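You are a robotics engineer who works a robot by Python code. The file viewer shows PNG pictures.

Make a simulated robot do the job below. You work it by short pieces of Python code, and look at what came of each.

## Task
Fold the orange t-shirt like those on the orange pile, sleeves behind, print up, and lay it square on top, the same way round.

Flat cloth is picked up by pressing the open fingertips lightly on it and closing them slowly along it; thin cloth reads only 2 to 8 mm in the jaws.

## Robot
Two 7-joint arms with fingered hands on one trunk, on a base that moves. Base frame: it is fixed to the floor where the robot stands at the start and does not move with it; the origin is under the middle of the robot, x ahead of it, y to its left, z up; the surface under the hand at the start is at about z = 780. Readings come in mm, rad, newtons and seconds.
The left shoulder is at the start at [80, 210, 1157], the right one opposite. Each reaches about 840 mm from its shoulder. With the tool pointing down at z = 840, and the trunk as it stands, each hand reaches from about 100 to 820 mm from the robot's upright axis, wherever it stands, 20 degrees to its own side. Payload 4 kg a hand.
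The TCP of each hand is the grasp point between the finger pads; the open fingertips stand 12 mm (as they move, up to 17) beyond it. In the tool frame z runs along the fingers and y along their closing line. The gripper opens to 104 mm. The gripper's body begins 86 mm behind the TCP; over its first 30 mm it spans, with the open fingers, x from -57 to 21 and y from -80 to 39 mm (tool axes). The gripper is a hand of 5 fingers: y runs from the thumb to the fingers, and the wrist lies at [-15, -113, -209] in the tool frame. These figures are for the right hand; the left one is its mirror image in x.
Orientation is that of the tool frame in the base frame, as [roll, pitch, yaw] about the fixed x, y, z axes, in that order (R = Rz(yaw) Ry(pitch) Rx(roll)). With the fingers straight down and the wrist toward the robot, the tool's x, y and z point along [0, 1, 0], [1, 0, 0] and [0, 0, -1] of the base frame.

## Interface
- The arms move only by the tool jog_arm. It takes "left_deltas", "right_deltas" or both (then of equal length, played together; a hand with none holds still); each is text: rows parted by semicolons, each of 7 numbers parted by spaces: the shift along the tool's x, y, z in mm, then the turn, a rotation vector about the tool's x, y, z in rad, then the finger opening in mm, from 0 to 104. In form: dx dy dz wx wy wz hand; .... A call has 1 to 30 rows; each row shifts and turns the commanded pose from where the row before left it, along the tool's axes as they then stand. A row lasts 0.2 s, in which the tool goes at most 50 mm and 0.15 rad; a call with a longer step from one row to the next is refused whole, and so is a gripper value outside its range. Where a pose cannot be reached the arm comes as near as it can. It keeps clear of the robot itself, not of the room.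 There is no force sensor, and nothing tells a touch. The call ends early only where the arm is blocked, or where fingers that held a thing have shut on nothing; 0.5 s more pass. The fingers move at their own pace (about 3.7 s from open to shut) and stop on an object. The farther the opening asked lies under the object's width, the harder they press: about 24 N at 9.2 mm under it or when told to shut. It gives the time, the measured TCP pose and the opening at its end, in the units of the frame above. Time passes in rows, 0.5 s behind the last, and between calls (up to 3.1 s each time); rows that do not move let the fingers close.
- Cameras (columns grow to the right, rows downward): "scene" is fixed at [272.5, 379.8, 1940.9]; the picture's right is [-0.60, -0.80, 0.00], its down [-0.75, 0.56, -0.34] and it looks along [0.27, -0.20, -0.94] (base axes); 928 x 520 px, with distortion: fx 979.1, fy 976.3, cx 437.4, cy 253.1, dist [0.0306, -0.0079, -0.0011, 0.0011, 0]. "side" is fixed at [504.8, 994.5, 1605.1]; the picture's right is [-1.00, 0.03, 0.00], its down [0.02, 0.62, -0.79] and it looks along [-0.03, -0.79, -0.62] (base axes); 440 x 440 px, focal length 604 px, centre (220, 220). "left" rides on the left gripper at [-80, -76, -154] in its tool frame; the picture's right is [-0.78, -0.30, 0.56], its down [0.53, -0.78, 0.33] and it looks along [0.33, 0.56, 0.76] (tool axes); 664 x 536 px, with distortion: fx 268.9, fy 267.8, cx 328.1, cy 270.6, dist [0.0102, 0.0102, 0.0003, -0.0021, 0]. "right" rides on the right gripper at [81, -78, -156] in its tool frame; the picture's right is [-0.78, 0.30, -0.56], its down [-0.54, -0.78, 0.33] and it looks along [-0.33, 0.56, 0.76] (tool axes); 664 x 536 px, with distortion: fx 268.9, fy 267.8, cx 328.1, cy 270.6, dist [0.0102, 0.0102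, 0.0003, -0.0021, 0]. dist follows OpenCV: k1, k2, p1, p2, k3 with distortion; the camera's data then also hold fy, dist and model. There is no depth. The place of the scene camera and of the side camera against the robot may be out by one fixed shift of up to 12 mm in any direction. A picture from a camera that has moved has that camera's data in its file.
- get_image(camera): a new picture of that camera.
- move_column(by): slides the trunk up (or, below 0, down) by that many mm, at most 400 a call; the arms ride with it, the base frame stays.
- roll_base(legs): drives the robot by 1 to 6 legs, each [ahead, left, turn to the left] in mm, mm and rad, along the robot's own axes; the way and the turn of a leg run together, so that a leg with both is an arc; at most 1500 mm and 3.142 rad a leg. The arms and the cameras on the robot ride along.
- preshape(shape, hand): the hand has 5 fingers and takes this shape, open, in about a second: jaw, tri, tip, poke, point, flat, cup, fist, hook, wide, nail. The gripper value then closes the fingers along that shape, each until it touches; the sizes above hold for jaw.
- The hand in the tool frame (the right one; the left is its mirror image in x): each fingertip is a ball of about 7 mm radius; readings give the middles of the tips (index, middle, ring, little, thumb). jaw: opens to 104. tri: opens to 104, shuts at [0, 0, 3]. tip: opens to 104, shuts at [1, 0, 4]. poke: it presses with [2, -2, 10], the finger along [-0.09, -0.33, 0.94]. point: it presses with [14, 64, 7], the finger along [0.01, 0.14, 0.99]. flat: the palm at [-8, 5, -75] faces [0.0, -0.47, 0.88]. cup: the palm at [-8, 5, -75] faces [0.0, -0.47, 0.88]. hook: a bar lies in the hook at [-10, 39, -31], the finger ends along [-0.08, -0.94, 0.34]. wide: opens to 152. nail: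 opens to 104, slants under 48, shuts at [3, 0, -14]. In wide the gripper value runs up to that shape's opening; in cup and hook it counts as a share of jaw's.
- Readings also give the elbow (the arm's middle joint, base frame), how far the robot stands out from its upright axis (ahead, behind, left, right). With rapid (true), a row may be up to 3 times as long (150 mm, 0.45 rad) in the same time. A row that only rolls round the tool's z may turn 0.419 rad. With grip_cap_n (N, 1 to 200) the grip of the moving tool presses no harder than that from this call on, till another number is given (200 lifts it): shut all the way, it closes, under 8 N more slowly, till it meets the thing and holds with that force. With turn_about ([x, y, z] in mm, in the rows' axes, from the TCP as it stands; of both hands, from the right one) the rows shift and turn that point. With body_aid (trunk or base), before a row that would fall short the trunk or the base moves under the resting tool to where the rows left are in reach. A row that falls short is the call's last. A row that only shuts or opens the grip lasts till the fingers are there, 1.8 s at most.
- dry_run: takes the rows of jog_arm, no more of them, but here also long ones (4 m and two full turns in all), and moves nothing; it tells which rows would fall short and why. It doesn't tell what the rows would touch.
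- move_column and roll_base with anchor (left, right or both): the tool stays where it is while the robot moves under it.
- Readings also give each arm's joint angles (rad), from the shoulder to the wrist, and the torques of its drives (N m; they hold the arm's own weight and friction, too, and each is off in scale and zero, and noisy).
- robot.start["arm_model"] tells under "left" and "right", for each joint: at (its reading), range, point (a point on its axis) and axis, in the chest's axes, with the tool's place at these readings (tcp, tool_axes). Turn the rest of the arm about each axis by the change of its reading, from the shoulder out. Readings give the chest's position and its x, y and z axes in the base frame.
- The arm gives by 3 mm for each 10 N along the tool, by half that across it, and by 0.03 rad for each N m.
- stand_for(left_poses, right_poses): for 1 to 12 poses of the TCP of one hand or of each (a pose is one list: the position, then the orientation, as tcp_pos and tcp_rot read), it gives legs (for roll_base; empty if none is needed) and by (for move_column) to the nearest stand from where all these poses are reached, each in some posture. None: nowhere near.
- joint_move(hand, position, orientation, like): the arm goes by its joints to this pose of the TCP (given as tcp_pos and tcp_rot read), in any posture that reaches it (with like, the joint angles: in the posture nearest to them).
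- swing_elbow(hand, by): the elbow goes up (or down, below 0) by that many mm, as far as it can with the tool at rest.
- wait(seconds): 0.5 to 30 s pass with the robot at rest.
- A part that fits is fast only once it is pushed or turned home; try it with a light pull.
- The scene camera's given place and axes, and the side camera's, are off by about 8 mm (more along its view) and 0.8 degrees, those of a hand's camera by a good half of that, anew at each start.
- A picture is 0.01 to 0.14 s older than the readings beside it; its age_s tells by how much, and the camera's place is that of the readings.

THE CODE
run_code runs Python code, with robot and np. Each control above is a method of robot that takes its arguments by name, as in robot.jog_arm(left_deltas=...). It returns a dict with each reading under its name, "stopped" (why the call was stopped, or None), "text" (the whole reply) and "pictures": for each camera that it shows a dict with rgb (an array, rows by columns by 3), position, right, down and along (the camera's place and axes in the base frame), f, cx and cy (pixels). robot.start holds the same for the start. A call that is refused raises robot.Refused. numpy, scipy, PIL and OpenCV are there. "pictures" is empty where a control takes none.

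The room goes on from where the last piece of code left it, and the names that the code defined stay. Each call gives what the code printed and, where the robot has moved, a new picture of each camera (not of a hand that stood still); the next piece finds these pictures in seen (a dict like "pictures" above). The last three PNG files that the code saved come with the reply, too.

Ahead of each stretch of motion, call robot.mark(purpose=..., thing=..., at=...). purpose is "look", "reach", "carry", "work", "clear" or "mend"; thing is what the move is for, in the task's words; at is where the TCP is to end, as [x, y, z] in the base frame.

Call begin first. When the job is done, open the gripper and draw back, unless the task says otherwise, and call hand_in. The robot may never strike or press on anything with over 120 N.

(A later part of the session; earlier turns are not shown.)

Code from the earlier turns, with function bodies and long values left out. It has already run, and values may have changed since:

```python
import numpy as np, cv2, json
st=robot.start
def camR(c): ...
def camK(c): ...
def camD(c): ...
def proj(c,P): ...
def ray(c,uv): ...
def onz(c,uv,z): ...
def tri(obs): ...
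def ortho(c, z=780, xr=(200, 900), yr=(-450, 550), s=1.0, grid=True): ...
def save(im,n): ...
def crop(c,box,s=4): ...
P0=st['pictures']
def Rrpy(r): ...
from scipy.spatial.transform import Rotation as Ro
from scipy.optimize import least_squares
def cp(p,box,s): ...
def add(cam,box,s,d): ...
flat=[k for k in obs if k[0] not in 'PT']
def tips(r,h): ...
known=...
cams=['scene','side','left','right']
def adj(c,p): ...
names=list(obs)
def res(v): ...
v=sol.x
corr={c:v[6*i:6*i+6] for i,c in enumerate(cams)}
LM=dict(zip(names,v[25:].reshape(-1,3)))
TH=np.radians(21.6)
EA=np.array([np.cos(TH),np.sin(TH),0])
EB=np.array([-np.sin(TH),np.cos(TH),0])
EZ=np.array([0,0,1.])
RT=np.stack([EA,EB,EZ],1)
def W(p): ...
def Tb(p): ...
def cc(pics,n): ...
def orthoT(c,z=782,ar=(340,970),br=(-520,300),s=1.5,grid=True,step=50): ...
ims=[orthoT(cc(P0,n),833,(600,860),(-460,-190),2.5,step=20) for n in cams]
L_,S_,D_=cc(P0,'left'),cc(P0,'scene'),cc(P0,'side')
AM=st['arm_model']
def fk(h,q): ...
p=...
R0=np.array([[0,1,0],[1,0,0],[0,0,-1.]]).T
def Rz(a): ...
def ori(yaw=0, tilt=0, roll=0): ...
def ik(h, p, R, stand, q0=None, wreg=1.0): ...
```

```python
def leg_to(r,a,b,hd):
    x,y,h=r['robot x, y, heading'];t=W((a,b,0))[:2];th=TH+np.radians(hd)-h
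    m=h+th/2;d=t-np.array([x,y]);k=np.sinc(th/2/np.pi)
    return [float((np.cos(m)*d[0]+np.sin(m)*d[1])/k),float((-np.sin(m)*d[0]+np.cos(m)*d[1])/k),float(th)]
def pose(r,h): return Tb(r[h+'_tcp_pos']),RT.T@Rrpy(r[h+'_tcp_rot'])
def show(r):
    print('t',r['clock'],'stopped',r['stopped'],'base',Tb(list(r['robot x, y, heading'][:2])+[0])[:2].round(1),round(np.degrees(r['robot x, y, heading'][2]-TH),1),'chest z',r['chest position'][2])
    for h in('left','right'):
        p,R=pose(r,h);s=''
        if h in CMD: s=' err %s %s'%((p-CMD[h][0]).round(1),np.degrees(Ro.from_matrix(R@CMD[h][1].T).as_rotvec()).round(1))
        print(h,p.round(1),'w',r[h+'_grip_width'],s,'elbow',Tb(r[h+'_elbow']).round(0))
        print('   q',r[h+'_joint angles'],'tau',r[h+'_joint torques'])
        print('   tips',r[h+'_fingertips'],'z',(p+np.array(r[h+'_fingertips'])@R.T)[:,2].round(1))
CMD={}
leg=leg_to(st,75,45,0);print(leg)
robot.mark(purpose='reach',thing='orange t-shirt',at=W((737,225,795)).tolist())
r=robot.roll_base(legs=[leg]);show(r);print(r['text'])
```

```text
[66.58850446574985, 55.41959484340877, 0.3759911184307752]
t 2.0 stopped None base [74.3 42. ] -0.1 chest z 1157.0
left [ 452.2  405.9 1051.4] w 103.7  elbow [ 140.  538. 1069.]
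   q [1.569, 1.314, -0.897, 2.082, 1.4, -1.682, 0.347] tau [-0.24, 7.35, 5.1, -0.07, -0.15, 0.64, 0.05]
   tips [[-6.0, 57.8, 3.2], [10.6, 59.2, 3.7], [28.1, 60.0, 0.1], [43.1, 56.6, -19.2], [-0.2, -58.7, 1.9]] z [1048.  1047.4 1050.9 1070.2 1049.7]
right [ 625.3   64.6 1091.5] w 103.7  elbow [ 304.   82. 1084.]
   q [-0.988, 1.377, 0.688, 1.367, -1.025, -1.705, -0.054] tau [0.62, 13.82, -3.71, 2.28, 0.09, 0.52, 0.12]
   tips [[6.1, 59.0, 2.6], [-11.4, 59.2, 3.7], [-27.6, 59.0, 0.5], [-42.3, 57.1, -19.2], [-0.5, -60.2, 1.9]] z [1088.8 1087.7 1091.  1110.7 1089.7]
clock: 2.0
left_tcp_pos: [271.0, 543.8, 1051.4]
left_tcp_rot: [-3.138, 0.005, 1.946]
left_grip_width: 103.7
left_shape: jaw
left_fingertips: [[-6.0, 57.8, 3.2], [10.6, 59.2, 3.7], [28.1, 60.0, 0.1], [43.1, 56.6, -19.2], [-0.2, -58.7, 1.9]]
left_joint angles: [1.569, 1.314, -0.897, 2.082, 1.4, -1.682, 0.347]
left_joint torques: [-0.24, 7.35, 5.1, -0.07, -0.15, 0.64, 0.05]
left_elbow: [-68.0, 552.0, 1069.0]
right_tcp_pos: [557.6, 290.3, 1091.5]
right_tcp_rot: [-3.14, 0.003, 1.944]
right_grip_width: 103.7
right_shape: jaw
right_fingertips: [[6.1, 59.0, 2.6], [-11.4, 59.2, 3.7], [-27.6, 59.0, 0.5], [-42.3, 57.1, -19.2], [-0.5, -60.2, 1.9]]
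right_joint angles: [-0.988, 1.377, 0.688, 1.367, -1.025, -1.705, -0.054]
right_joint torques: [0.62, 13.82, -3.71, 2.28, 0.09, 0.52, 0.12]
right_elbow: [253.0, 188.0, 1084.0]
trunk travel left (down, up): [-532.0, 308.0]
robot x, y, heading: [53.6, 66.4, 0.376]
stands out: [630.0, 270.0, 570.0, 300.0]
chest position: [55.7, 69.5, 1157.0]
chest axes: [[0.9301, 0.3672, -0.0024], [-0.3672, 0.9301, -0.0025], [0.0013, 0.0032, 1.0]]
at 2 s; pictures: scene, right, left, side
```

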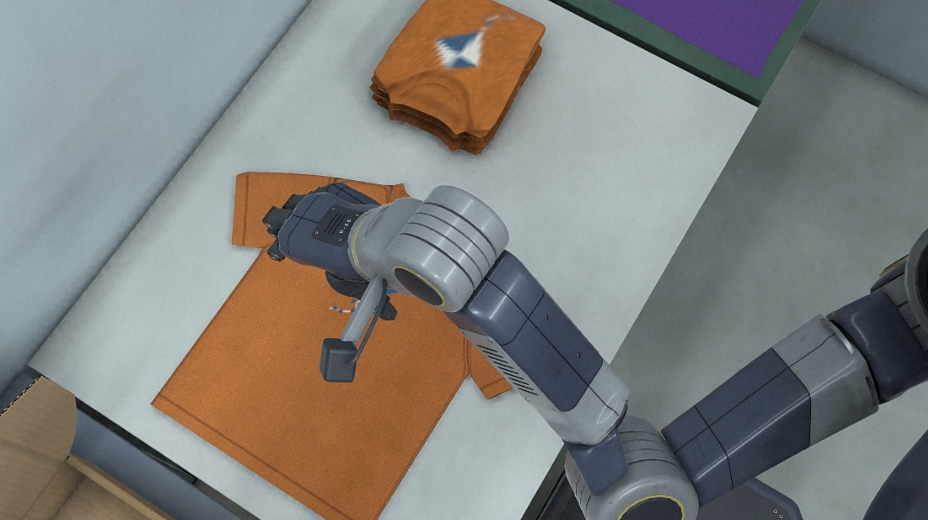

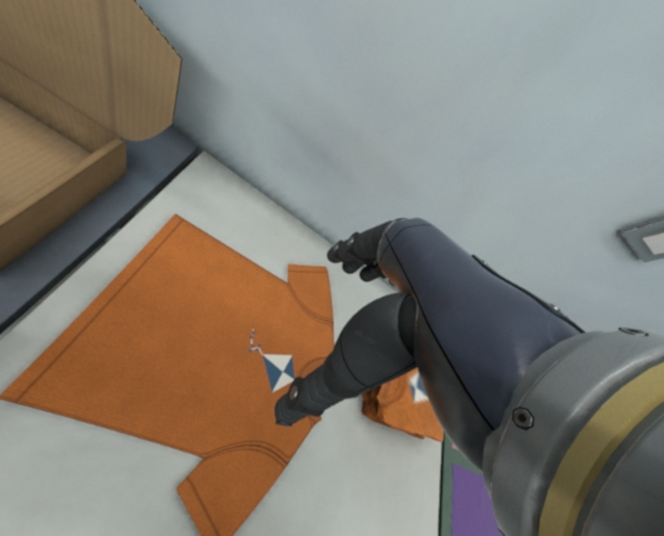

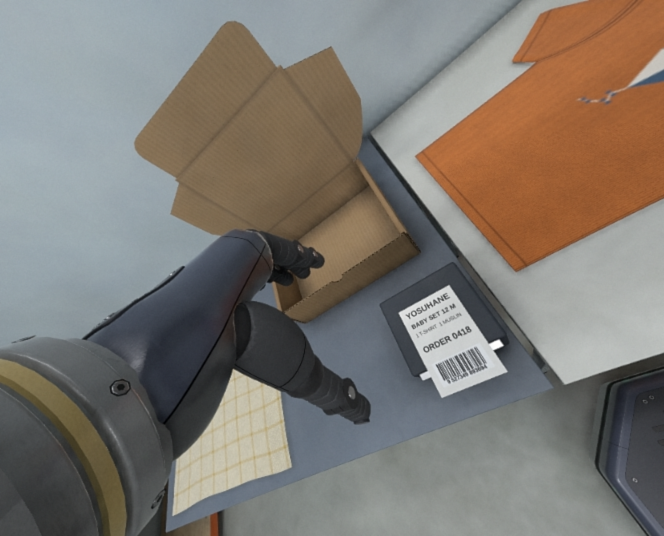

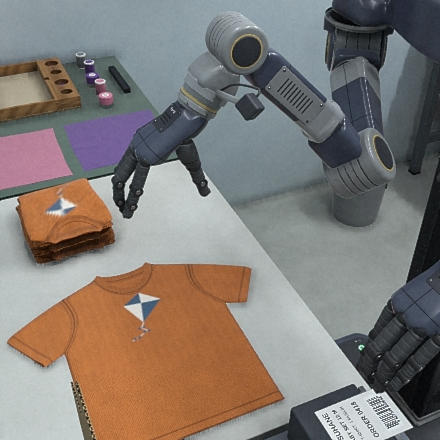

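```python
from scipy.interpolate import CubicSpline, PchipInterpolator
from scipy.spatial.transform import Slerp
P1=dict(seen);r1=r
for h in('left','right'):
    p,R=pose(r,h);CMD[h]=(p,R,104.)
def rows_for(h,path,start=None):
    p,R,w=CMD[h] if start is None else start;out=[]
    for (p2,R2,w2) in path:
        d=R.T@(np.array(p2,float)-p);rv=Ro.from_matrix(R.T@R2).as_rotvec()
        out.append('%.3f %.3f %.3f %.5f %.5f %.5f %.1f'%(*d,*rv,w2));p,R,w=np.array(p2,float),R2,w2
    return '; '.join(out)
LOG=[]
def go(left=None,right=None,quiet=False,**kw):
    global r
    paths={h:p for h,p in(('left',left),('right',right)) if p is not None}
    n=len(list(paths.values())[0])
    for i in range(0,n,30):
        a={h+'_deltas':rows_for(h,p[i:i+30]) for h,p in paths.items()}
        r=robot.jog_arm(**a,**kw)
        for h,p in paths.items():
            e=p[i:i+30][-1];CMD[h]=(np.array(e[0],float),e[1],e[2])
        LOG.append(r)
        if r['stopped']: print('STOPPED',r['stopped']);print(r['text'][:600]);break
    if not quiet: show(r)
    return r
def dry(left=None,right=None):
    a={h+'_deltas':rows_for(h,p) for h,p in(('left',left),('right',right)) if p is not None}
    t=robot.dry_run(**a)['text'];print(t[:900])
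def ease(n,k=1.0):
    t=np.arange(1,n+1)/n;return (1-k)*t+k*(t*t*(3-2*t))
def spline(h,vias,n,R=None,w=None,k=0.7,start=None):
    p0,Rs,w0=CMD[h] if start is None else start
    P=np.array([p0]+[np.array(v,float) for v in vias]);s=np.r_[0,np.cumsum(np.linalg.norm(np.diff(P,axis=0),axis=1)+1e-6)];s/=s[-1]
    f=PchipInterpolator(s,P) if len(P)>2 else (lambda u:P[0]+u*(P[1]-P[0]))
    sl=Slerp([0,1],Ro.from_matrix([Rs,Rs if R is None else R]))
    return [(f(u),sl(min(u,1)).as_matrix(),w0 if w is None else w) for u in ease(n,k)]
pl=spline('left',[(610,270,990),(737,224,825)],13,ori(0,0),44)
pr=spline('right',[(700,-70,960),(737,-120,825)],13,ori(0,0),44)
dry(pl,pr)
robot.mark(purpose='reach',thing='orange t-shirt, far fold line at hem and shoulder',at=W((737,224,795)).tolist())
go(pl,pr)
```

```text
every row is in reach
left fingertips at the last pose, as now bent (base frame): [[658.0, 494.0, 823.0], [653.0, 510.0, 822.0], [648.0, 526.0, 826.0], [639.0, 539.0, 845.0], [547.0, 456.0, 824.0]]
right fingertips at the last pose, as now bent (base frame): [[781.0, 185.0, 823.0], [788.0, 169.0, 822.0], [794.0, 154.0, 826.0], [798.0, 139.0, 845.0], [674.0, 136.0, 824.0]]
t 5.8 stopped None base [74.4 42. ] -0.1 chest z 1156.1
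left [736.  223.9 826.2] w 43.7  err [-1.  -0.1  1.2] [ 0.1 -0.  -0.1] elbow [ 376.  415. 1035.]
   q [0.565, 1.164, -1.407, 1.162, 0.742, -1.021, 0.682] tau [-0.4, 10.56, 5.82, 2.04, -0.44, 0.57, 0.01]
   tips [[-5.8, 28.7, 3.6], [10.4, 29.3, 3.8], [27.5, 29.2, 0.0], [43.1, 31.2, -12.4], [0.0, -30.5, 2.8]] z [822.6 822.4 826.3 838.7 823.4]
right [ 735.7 -121.   826.7] w 43.7  err [-1.3 -1.   1.7] [-0.2 -0.  -0.2] elbow [347. -23. 977.]
   q [-0.578, 0.963, 1.031, 1.157, -0.571, -1.117, -0.375] tau [0.92, 12.47, -3.65, 4.85, 0.39, 0.47, 0.12]
   tips [[6.0, 28.8, 4.2], [-10.9, 29.0, 3.6], [-26.8, 29.3, 0.5], [-42.7, 31.8, -12.3], [0.4, -29.1, 2.4]] z [822.5 823.1 826.3 839.1 824.3]
at 6 s; pictures: scene, right, left, side
```

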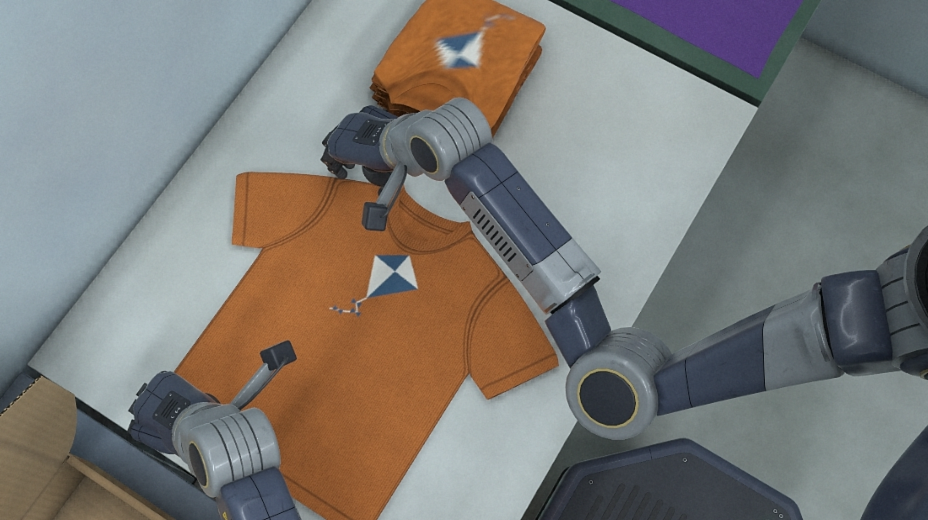

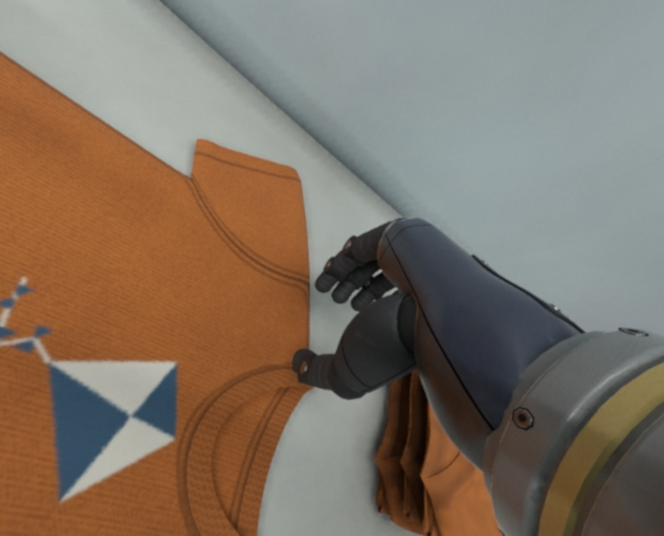

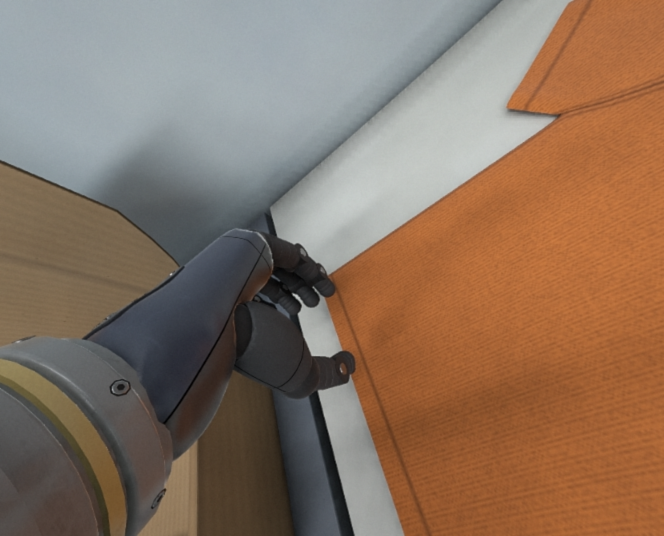

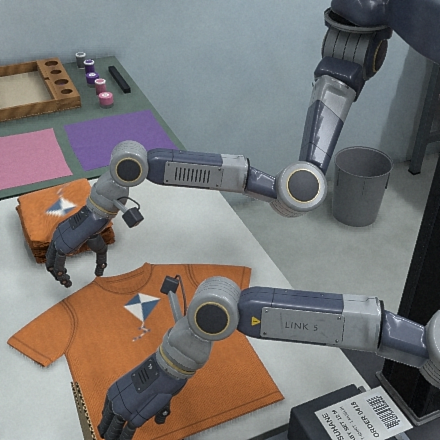

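```python
P2=dict(seen);r2=r
# automatic landmark matching against the scene ortho picture
def patch(c,X,z,half=18,s=2.):
    a,b=Tb(X)[:2];return orthoT(c,z,(a-half,a+half),(b-half,b+half),s,grid=False)
def feat(im):
    im=im.astype(np.float32);g=(im[...,2]-im[...,0]*0.6)/(im.sum(2)/3+20);return cv2.GaussianBlur(g,(0,0),1.5)
def match(c,k,ref):
    X=LM[k];T=feat(patch(ref,X,X[2],12));I=feat(patch(c,X,X[2],24))
    m=cv2.matchTemplate(I,T,cv2.TM_CCOEFF_NORMED);_,sc,_,(j,i)=cv2.minMaxLoc(m)
    if not(0<i<m.shape[0]-1 and 0<j<m.shape[1]-1): return None,0
    di=0.5*(m[i-1,j]-m[i+1,j])/(m[i-1,j]-2*m[i,j]+m[i+1,j]);dj=0.5*(m[i,j-1]-m[i,j+1])/(m[i,j-1]-2*m[i,j]+m[i,j+1])
    d=np.array([-(i+di-24)/2,-(j+dj-24)/2,0]);return proj(c,X+W(d))[0],sc,d
extra=[]
for nm,PP in(('P1',P1),('P2',P2)):
    for h in('left','right'):
        c=cc(PP,h)
        for k in flat:
            uv=proj(c,LM[k])[0]
            if not(15<uv[0]<650 and 15<uv[1]<520): continue
            o=match(c,k,cc(P0,'side' if k=='hn' else 'scene'))
            if o[1]>0.93: extra.append((PP[h],h,k,o[0]));print(nm,h,k,round(o[1],2),o[2][:2].round(1))
def res2(v):
    r_=list(res(v));X=dict(zip(names,v[25:].reshape(-1,3)))
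    for c,h,k,uv in extra:
        i=cams.index(h);r_+=list((proj(adj(c,v[6*i:6*i+6]),X[k])[0]-uv)/0.6)
    return np.array(r_)
sol=least_squares(res2,v,loss='huber',f_scale=2,x_scale='jac');v=sol.x
corr={c:v[6*i:6*i+6] for i,c in enumerate(cams)};LM=dict(zip(names,v[25:].reshape(-1,3)))
print(corr,v[24],np.sqrt(np.mean(res2(v)**2)), np.sqrt(np.linalg.inv(sol.jac.T@sol.jac)[24,24]))
for k in names: print(k,Tb(LM[k]).round(1))
```

```text
P1 left kb 0.99 [ 0.7 -1.7]
P1 left te 0.98 [ 0.7 -1.5]
P1 left sfl 0.99 [ 1.5 -1. ]
P1 left af 0.99 [ 0.1 -1.8]
P1 left hf 0.99 [-2.3 -0.5]
P1 left hn 1.0 [-0.3 -0.4]
P1 right kc 0.97 [-0.7  0.6]
P1 right kf 0.99 [0.3 1. ]
P1 right kn 0.99 [-1.4  0.3]
P1 right kb 0.98 [-0.2  1.1]
P1 right snl 1.0 [-0.6  0.2]
P1 right an 1.0 [-0.4  0.1]
P1 right te 0.96 [-0.2  0.9]
P1 right sfl 0.99 [0.1 0.1]
P1 right af 0.99 [-1.6 -0.6]
P1 right hf 0.99 [-2.   0.3]
P1 right sf 0.98 [-1.5  1.5]
P2 left sfl 1.0 [0.3 3.1]
P2 left af 0.99 [-0.5  3.3]
P2 left hf 0.96 [-2.5 -9.5]
P2 right kc 1.0 [-1.9  1.2]
P2 right kt 0.99 [-1.8  1.3]
P2 right kf 1.0 [-2.   1.2]
P2 right kn 0.98 [-1.1  1.5]
P2 right kb 0.99 [-1.9  1.1]
P2 right sfl 1.0 [0.8 2.1]
P2 right af 1.0 [-2.1  1.4]
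P2 right sf 1.0 [-0.9  3.1]
{'scene': array([ 0.274, -3.799,  3.641,  0.001,  0.004,  0.004]), 'side': array([-3.38 ,  1.672,  3.476, -0.002, -0.007,  0.   ]), 'left': array([  3.054,  -3.862, -13.409,   0.003,   0.01 ,   0.004]), 'right': array([ 5.719, -0.867,  1.315,  0.002,  0.006,  0.003])} 780.1676504343064 0.9862653694419276 1.4719616149549886
kc [648.9 -53.2 780.2]
kt [645.3 -80.2 780.2]
kf [681.7 -57.9 780.2]
kn [612.5 -48.5 780.1]
kb [659.7  -6.1 780.3]
cf [ 706.2 -159.4  779.1]
cn [ 604.9 -159.   779.7]
sn [416.4 -56.3 780. ]
snl [467.2  24.2 780.5]
an [502.7   9.4 779.1]
te [691.6  30.2 780.3]
sfl [843.7  25.7 781.4]
af [807.4   9.4 778.6]
hf [806.4 240.1 777.2]
sf [893.9 -54.2 780.1]
Tfl [962.3 280.5 776.2]
hn [503.7 240.4 780.4]
Tnr [ 366.6 -501.2  775.8]
Pk [ 727.9 -331.2  831.6]
Pcn [ 672.2 -235.4  826.1]
Pcf [ 765.  -227.7  830.1]
Pbn [ 675.2 -229.6  785.4]
Pbf [ 767.  -225.2  787.7]
Pen [ 654.6 -427.2  830.7]
Psf [ 807.3 -253.1  832.2]
Pef [ 807.7 -411.4  831.6]
at 6 s; pictures: none, as the robot has not moved
```

```python
extra=[e for e in extra if not(e[0] is P2['left'] and e[2]=='hf')]
known+=[]
own=[('left',P2['left'],tips(r2,'left')[0],(326.5,287.5)),('left',P2['left'],tips(r2,'left')[4],(345,362)),('right',P2['right'],tips(r2,'right')[0],(324.5,283.5)),('right',P2['right'],tips(r2,'right')[4],(302,360))]
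for h,c,X,uv in own: print(h,proj(c,X)[0],proj(adj(c,corr[h]),X)[0],uv)
sol=least_squares(res2,v,loss='huber',f_scale=2,x_scale='jac');v=sol.x
corr={c:v[6*i:6*i+6] for i,c in enumerate(cams)};LM=dict(zip(names,v[25:].reshape(-1,3)))
print(corr,v[24],np.sqrt(np.mean(res2(v)**2)))
go(spline('left',[(738.5,224,793)],4),spline('right',[(738.5,-116,792.5)],4))
```

```text
left [326.138 286.266] [324.938 289.271] (326.5, 287.5)
left [345.746 366.061] [342.139 363.933] (345, 362)
right [329.34  283.856] [323.348 284.47 ] (324.5, 283.5)
right [311.209 359.372] [303.515 360.639] (302, 360)
{'scene': array([-0.089, -4.69 ,  3.859,  0.002,  0.003,  0.006]), 'side': array([-4.081,  3.415,  5.327, -0.004, -0.008,  0.002]), 'left': array([  3.847,  -3.64 , -13.253,   0.003,   0.01 ,   0.005]), 'right': array([ 4.728, -0.84 , -0.353,  0.002,  0.005,  0.004])} 781.6672690369877 0.5640995375905413
t 7.0 stopped None base [74.4 42. ] -0.1 chest z 1156.2
left [737.7 223.5 794.6] w 43.7  err [-0.8 -0.5  1.6] [ 0.2 -0.  -0.1] elbow [ 373.  407. 1020.]
   q [0.548, 1.11, -1.419, 1.105, 0.702, -0.955, 0.679] tau [-0.37, 10.03, 5.26, 2.22, -0.52, 0.62, 0.04]
   tips [[-5.8, 28.7, 3.6], [10.4, 29.3, 3.8], [27.5, 29.2, 0.0], [43.1, 31.2, -12.4], [0.0, -30.5, 2.8]] z [791.  790.8 794.7 807.1 791.8]
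right [ 737.7 -117.6  793.5] w 43.7  err [-0.8 -1.6  1. ] [-0.2  0.1 -0.2] elbow [341. -30. 966.]
   q [-0.569, 0.92, 1.037, 1.093, -0.548, -1.035, -0.353] tau [0.72, 12.49, -3.57, 4.55, 0.29, 0.62, 0.24]
   tips [[6.0, 28.8, 4.2], [-10.9, 29.0, 3.6], [-26.8, 29.3, 0.5], [-42.7, 31.8, -12.3], [0.4, -29.1, 2.4]] z [789.2 789.9 793.  805.9 791.1]
at 7 s; pictures: scene, right, left, side
```

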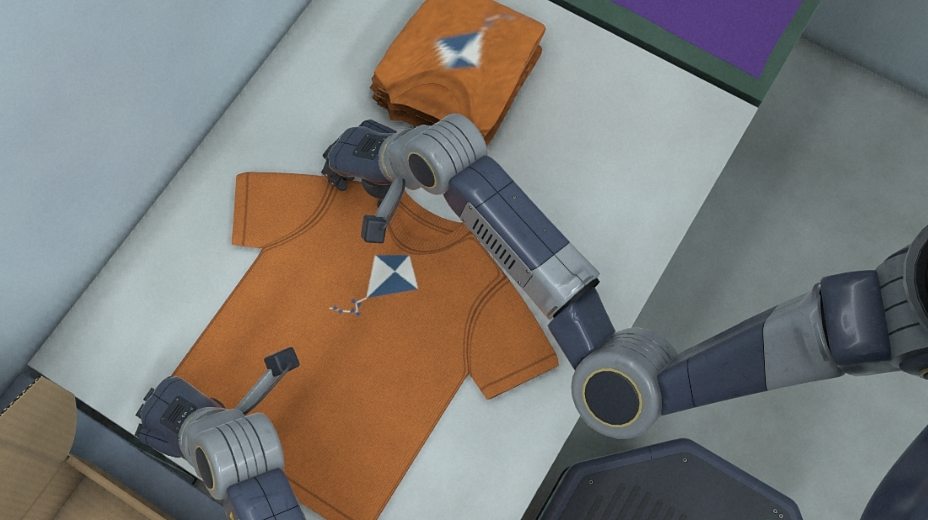

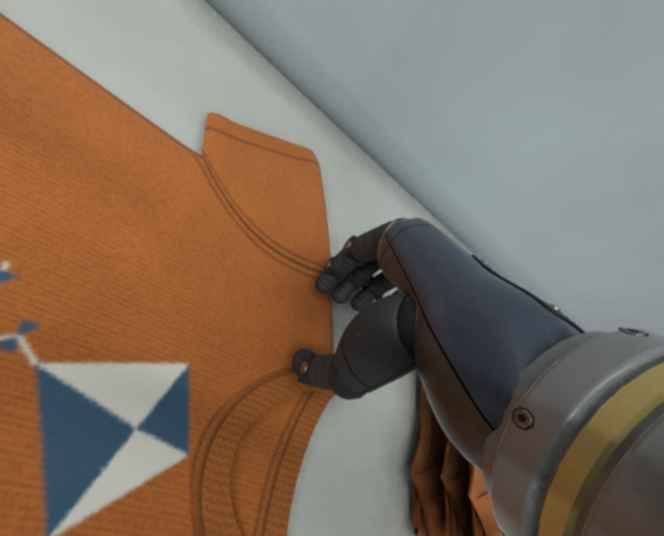

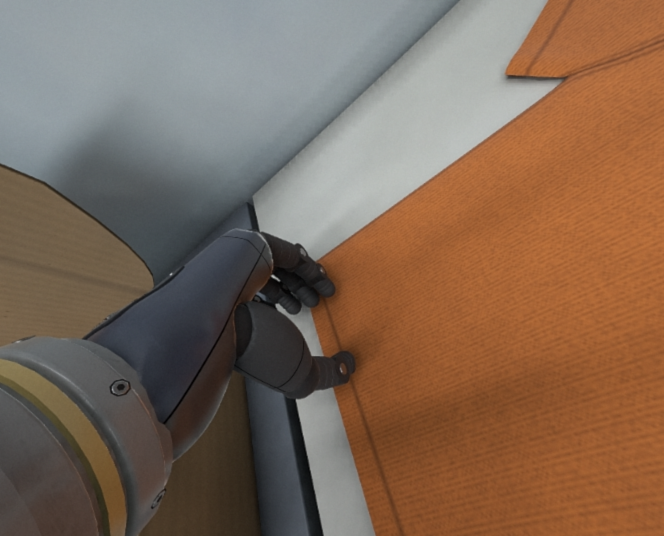

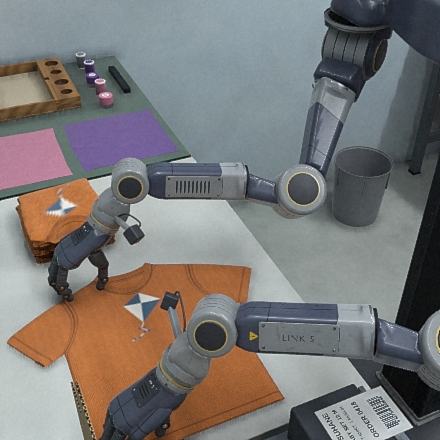

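```python
P3=dict(seen);r3=r
go(spline('left',[(738.5,223,788)],2,ori(0,1.0)),spline('right',[(738.5,-115,788.5)],2,ori(0,1.4)))
```

```text
t 7.8 stopped None base [74.4 42. ] -0.1 chest z 1156.4
left [737.9 222.4 793. ] w 44.2  err [-0.6 -0.6  5. ] [ 0.2 -0.2 -0.1] elbow [ 372.  407. 1017.]
   q [0.55, 1.098, -1.422, 1.108, 0.672, -0.935, 0.695] tau [-0.91, 8.5, 3.35, 1.23, -0.1, 0.13, -0.07]
   tips [[-5.8, 28.7, 3.6], [10.4, 29.3, 3.8], [27.5, 29.2, 0.0], [43.1, 31.2, -12.4], [0.0, -30.5, 2.8]] z [790.  789.8 793.7 806.2 789.6]
right [ 737.5 -116.3  792.8] w 43.9  err [-1.  -1.3  4.3] [ 0.1  0.1 -0.2] elbow [338. -29. 963.]
   q [-0.578, 0.904, 1.042, 1.103, -0.525, -1.011, -0.358] tau [0.83, 10.64, -2.72, 2.8, 0.06, 0.15, 0.2]
   tips [[6.0, 28.8, 4.2], [-10.9, 29.0, 3.6], [-26.8, 29.3, 0.5], [-42.7, 31.8, -12.3], [-1.2, -30.5, 2.5]] z [789.3 789.8 792.9 805.7 789.6]
at 8 s; pictures: scene, side
```

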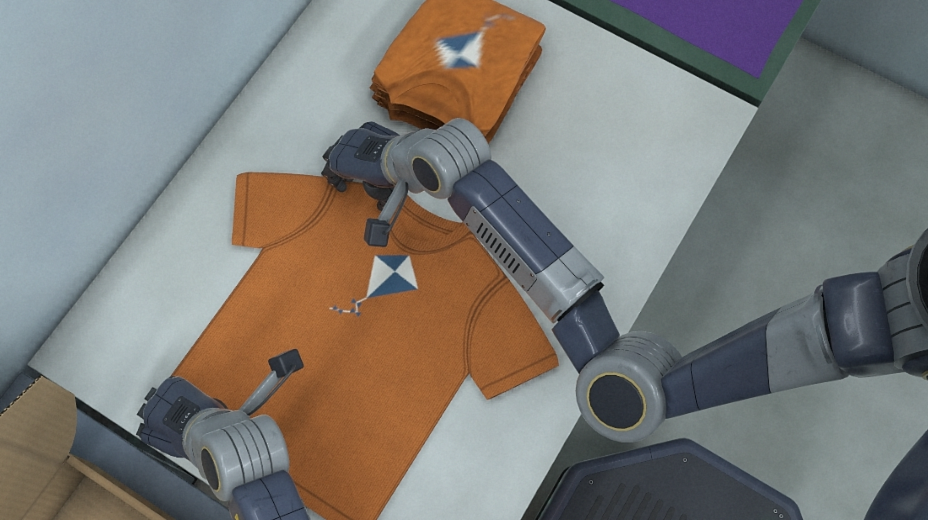

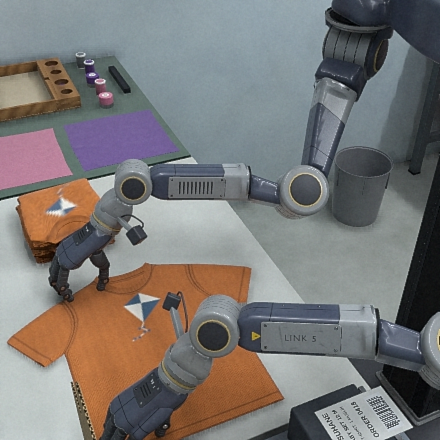

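```python
def hold(h,ws,dz=None):
    p,R,_=CMD[h];dz=np.zeros(len(ws)) if dz is None else dz
    return [(p+np.array([0,0,z]),R,float(w)) for w,z in zip(ws,dz)]
def pics(names=('left','right')):
    return {n:robot.get_image(camera=n)['pictures'][n] for n in names}
robot.mark(purpose='work',thing='pinch the orange t-shirt on its far fold line',at=W((738,223,793)).tolist())
ws=[40,36,32,28,24,20,16,12,6,0,0]
go(hold('left',ws),hold('right',ws))
Q=pics()
save(np.hstack([crop(Q['left'],(230,200,450,420),4),crop(Q['right'],(200,200,420,420),4)]),'a.png')
```

```text
t 11.8 stopped None base [74.4 42. ] -0.1 chest z 1156.2
left [738.4 222.6 792.3] w 10.3  err [-0.1 -0.4  4.3] [ 0.2 -0.4 -0.1] elbow [ 371.  407. 1016.]
   q [0.552, 1.096, -1.422, 1.11, 0.665, -0.93, 0.698] tau [-0.63, 8.49, 3.49, 1.68, -0.05, 0.22, -0.02]
   tips [[-6.4, 12.7, 3.2], [11.0, 11.4, 3.2], [27.2, 9.6, 0.4], [42.2, 11.5, -12.3], [-1.6, -3.2, 0.2]] z [789.4 789.4 792.2 805.  792. ]
right [ 737.6 -116.6  792. ] w 9.6  err [-0.9 -1.6  3.5] [ 0.1 -0.  -0.3] elbow [337. -29. 962.]
   q [-0.579, 0.901, 1.042, 1.107, -0.522, -1.007, -0.358] tau [0.59, 11.05, -2.83, 3.13, 0.19, 0.12, 0.15]
   tips [[6.8, 12.8, 4.6], [-10.1, 13.3, 3.0], [-27.6, 8.9, -0.8], [-43.1, 10.1, -12.2], [2.1, -3.4, -0.7]] z [787.7 789.3 793.  804.4 792.6]
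at 12 s; pictures: scene, right, left, side, a.png
```

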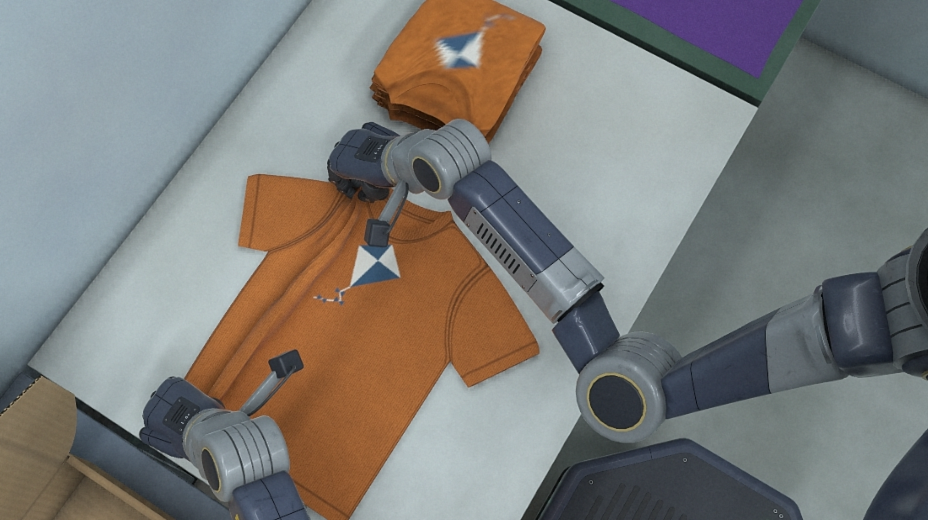

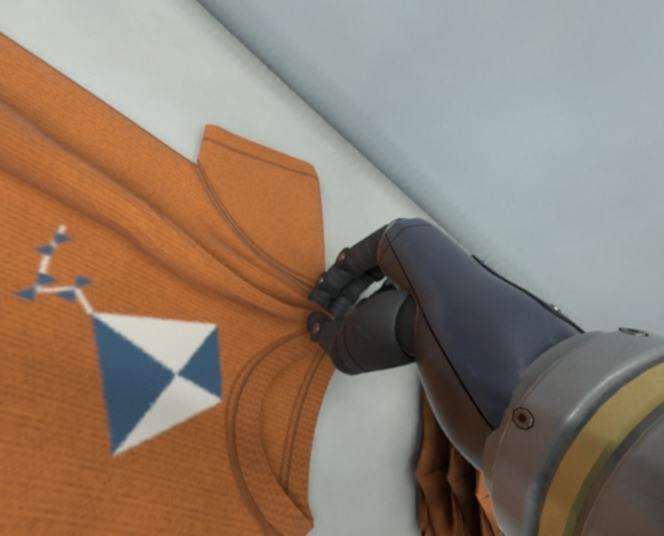

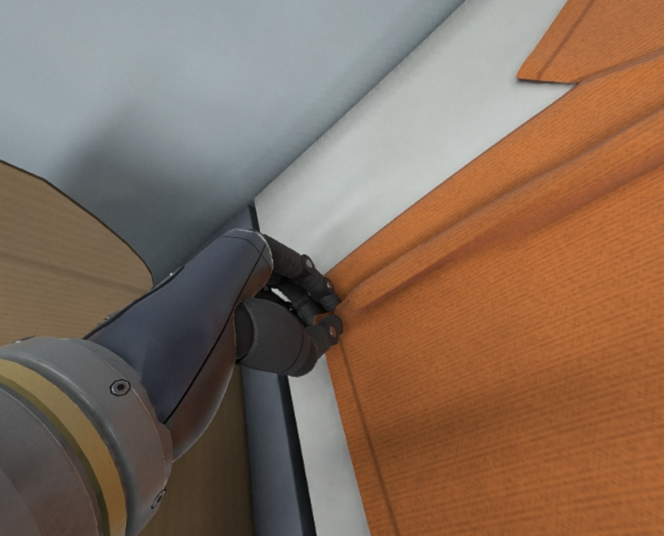

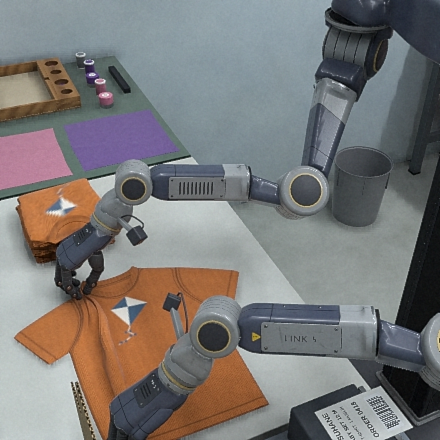

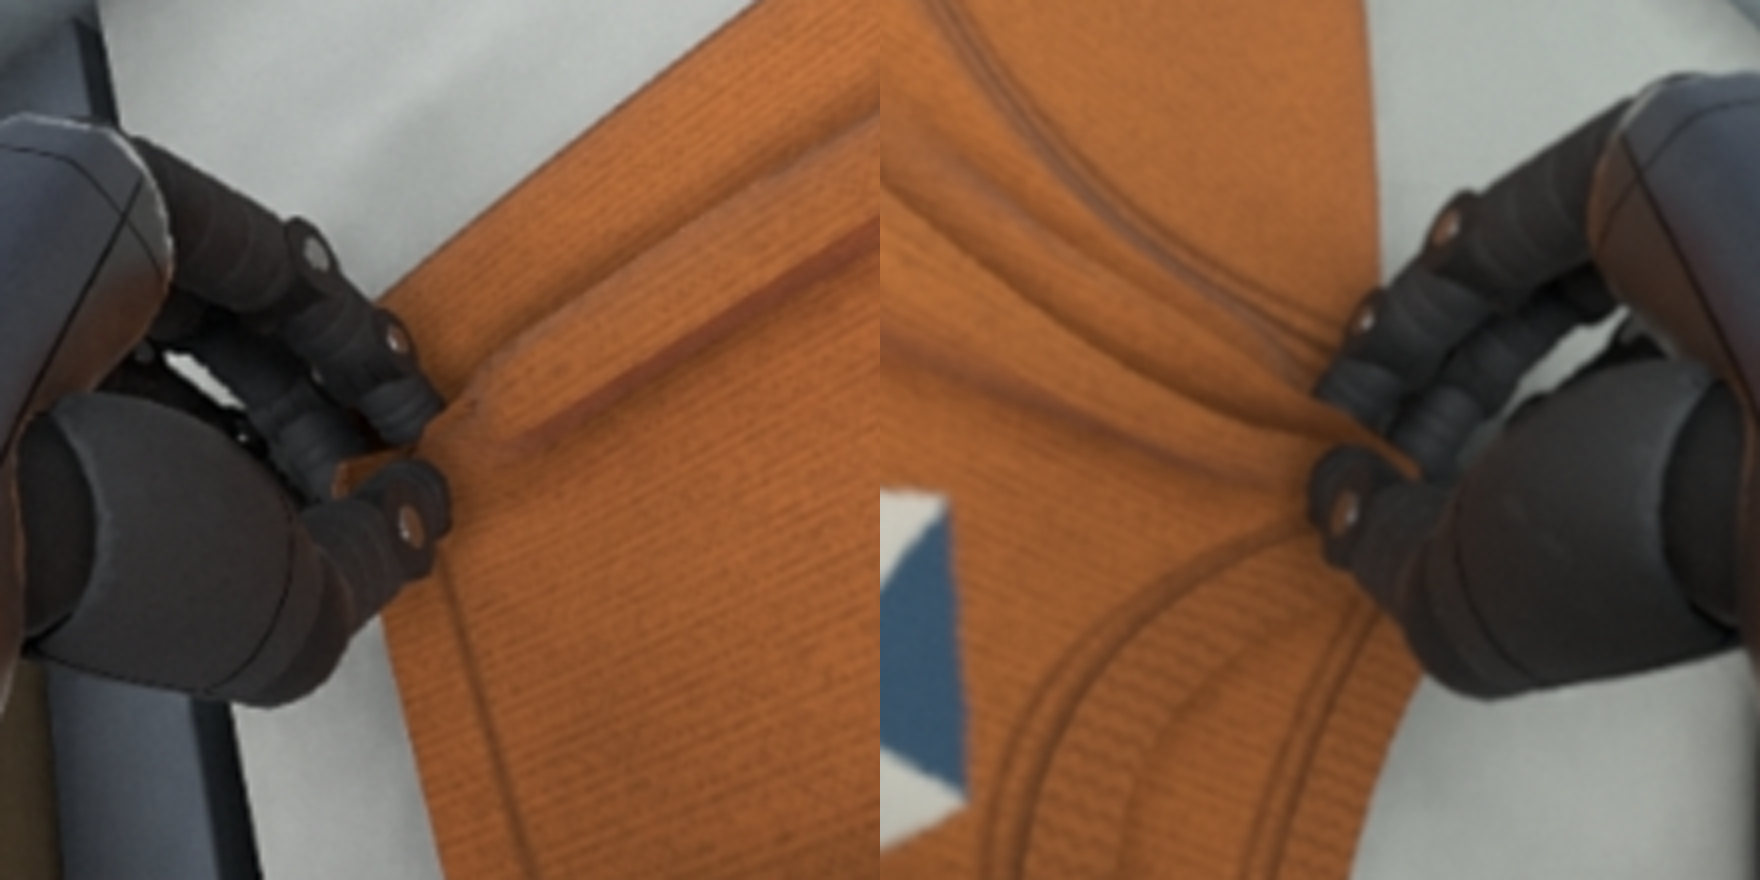

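```python
P4=dict(seen)
save(orthoT(cc(P4,'scene'),ar=(380,930),br=(-220,280),s=2),'a.png')
robot.mark(purpose='work',thing='lift the orange t-shirt by its fold line to turn it over',at=W((742,215,890)).tolist())
go(spline('left',[(742,216,890)],7,ori(0,0)),spline('right',[(742,-124,890)],7,ori(0,0)))
save(crop(seen['side'],(0,220,300,440),4),'b.png')
```

```text
t 13.7 stopped None base [74.4 42. ] -0.1 chest z 1157.9
left [740.8 215.1 891.2] w 9.6  err [-1.2 -0.9  1.2] [-0.1 -0.  -0.1] elbow [ 389.  415. 1065.]
   q [0.543, 1.272, -1.337, 1.201, 0.819, -1.141, 0.672] tau [-0.47, 11.17, 6.44, 1.59, -0.5, 0.55, -0.02]
   tips [[-5.7, 13.2, 4.2], [11.0, 10.9, 3.2], [27.6, 6.7, 0.0], [41.7, 10.4, -12.3], [-1.6, -3.2, 0.2]] z [887.  888.  891.1 903.4 891. ]
right [ 740.6 -125.2  891.4] w 5.5  err [-1.4 -1.2  1.4] [ 0.  -0.1  0.3] elbow [ 366.  -20. 1004.]
   q [-0.548, 1.07, 0.974, 1.199, -0.613, -1.257, -0.394] tau [0.88, 13.19, -3.8, 4.15, 0.31, 0.64, 0.16]
   tips [[4.0, 11.9, 4.5], [-11.4, 11.6, 3.5], [-28.8, 4.7, 0.0], [-43.0, 6.9, -11.5], [1.0, -2.8, 1.4]] z [886.9 887.9 891.4 902.9 890. ]
at 14 s; pictures: scene, right, left, side, a.png, b.png
```

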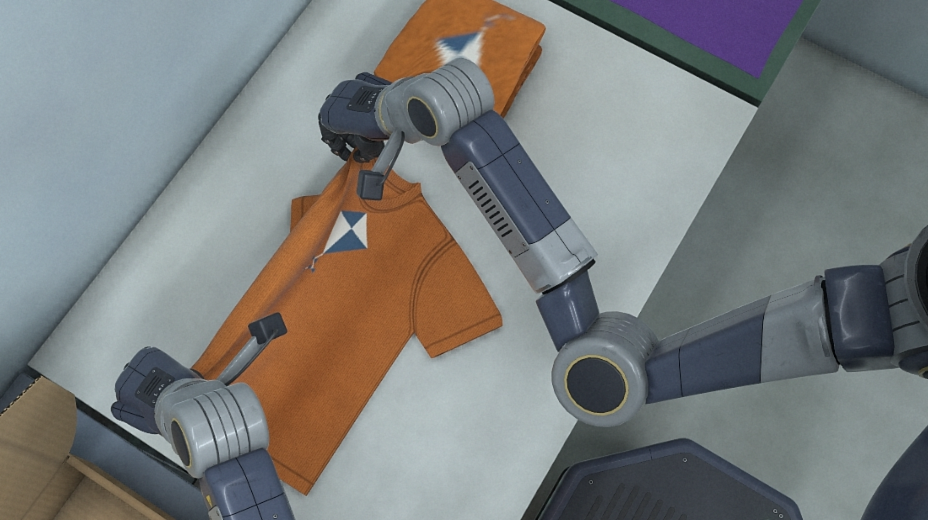

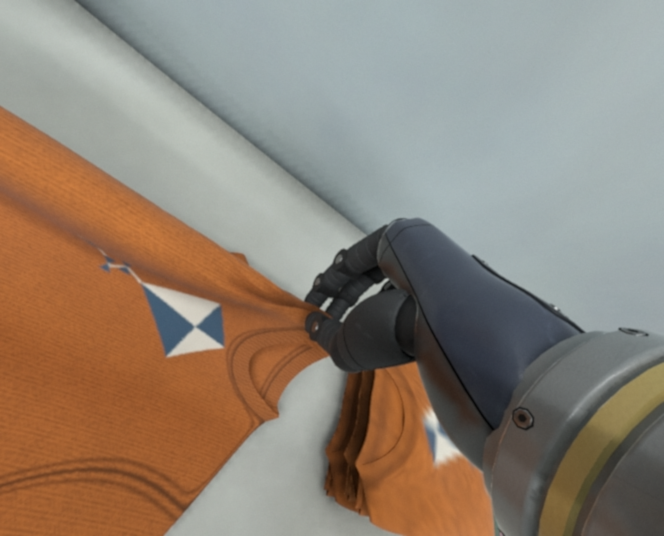

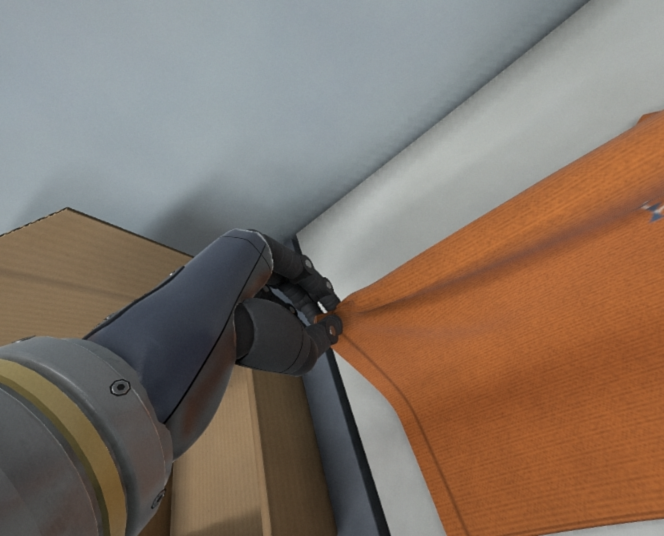

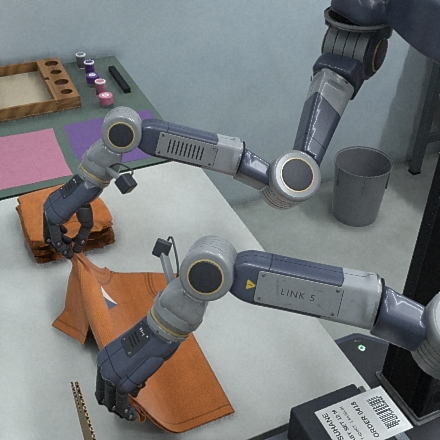

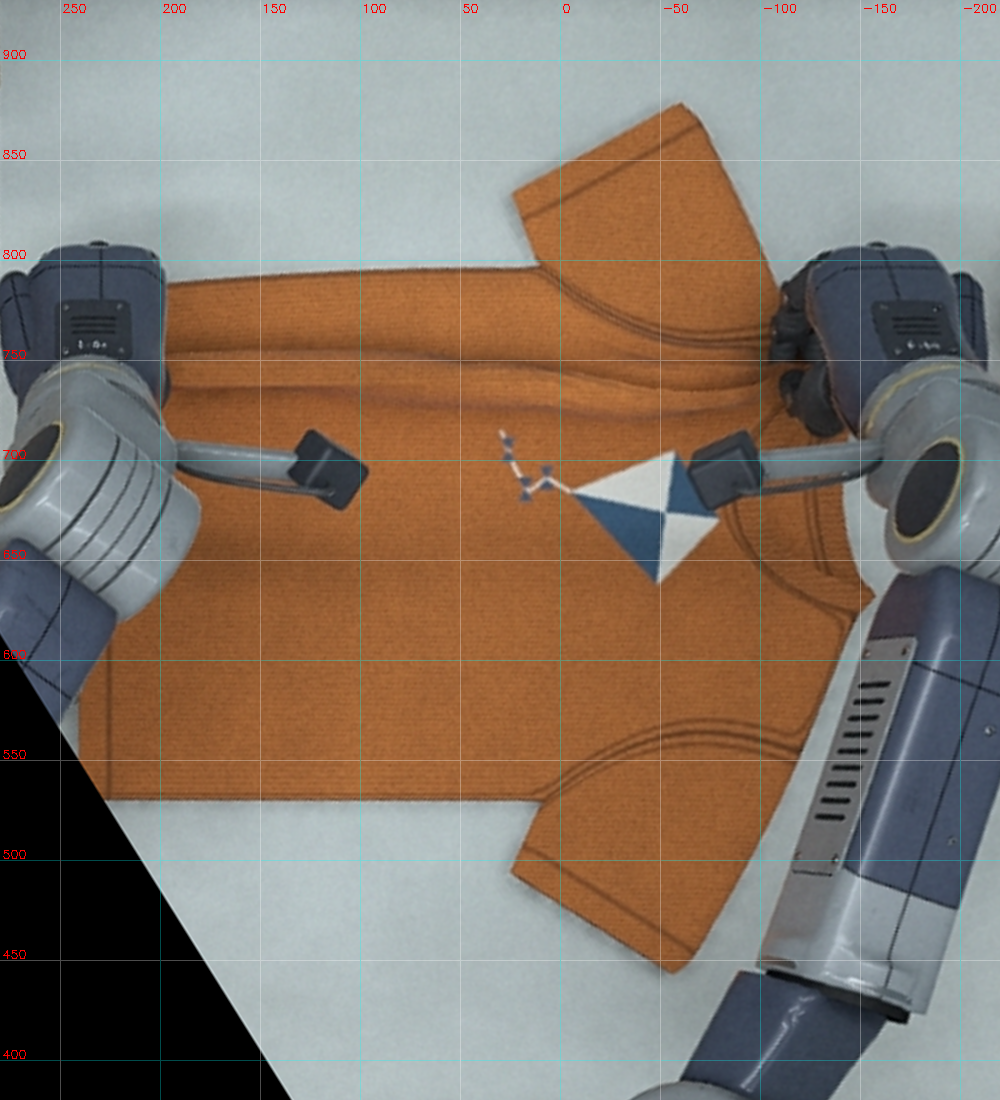

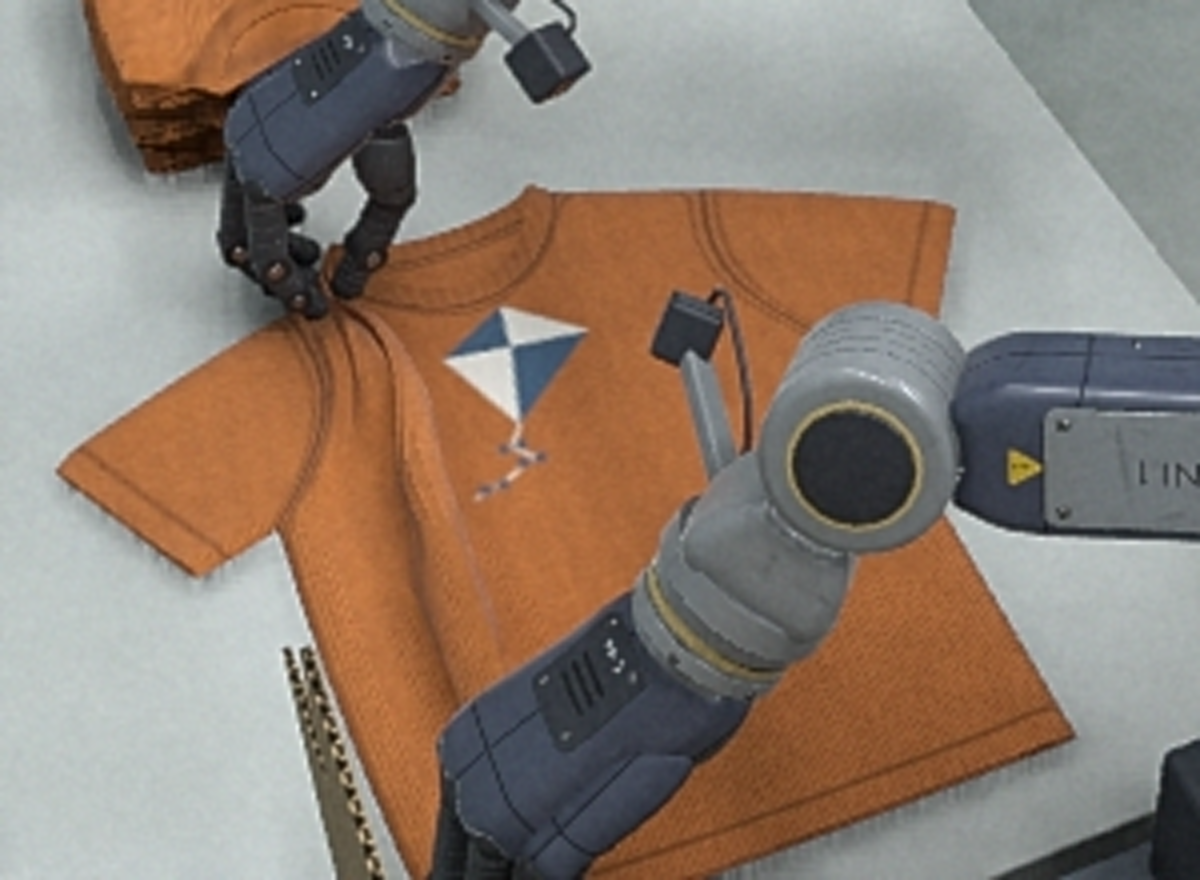

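```python
P5=dict(seen)
save(crop(P5['side'],(70,320,260,440),7),'a.png')
save(crop(P5['left'],(290,270,520,536),4),'b.png')
```

```text
at 14 s; pictures: a.png, b.png
```

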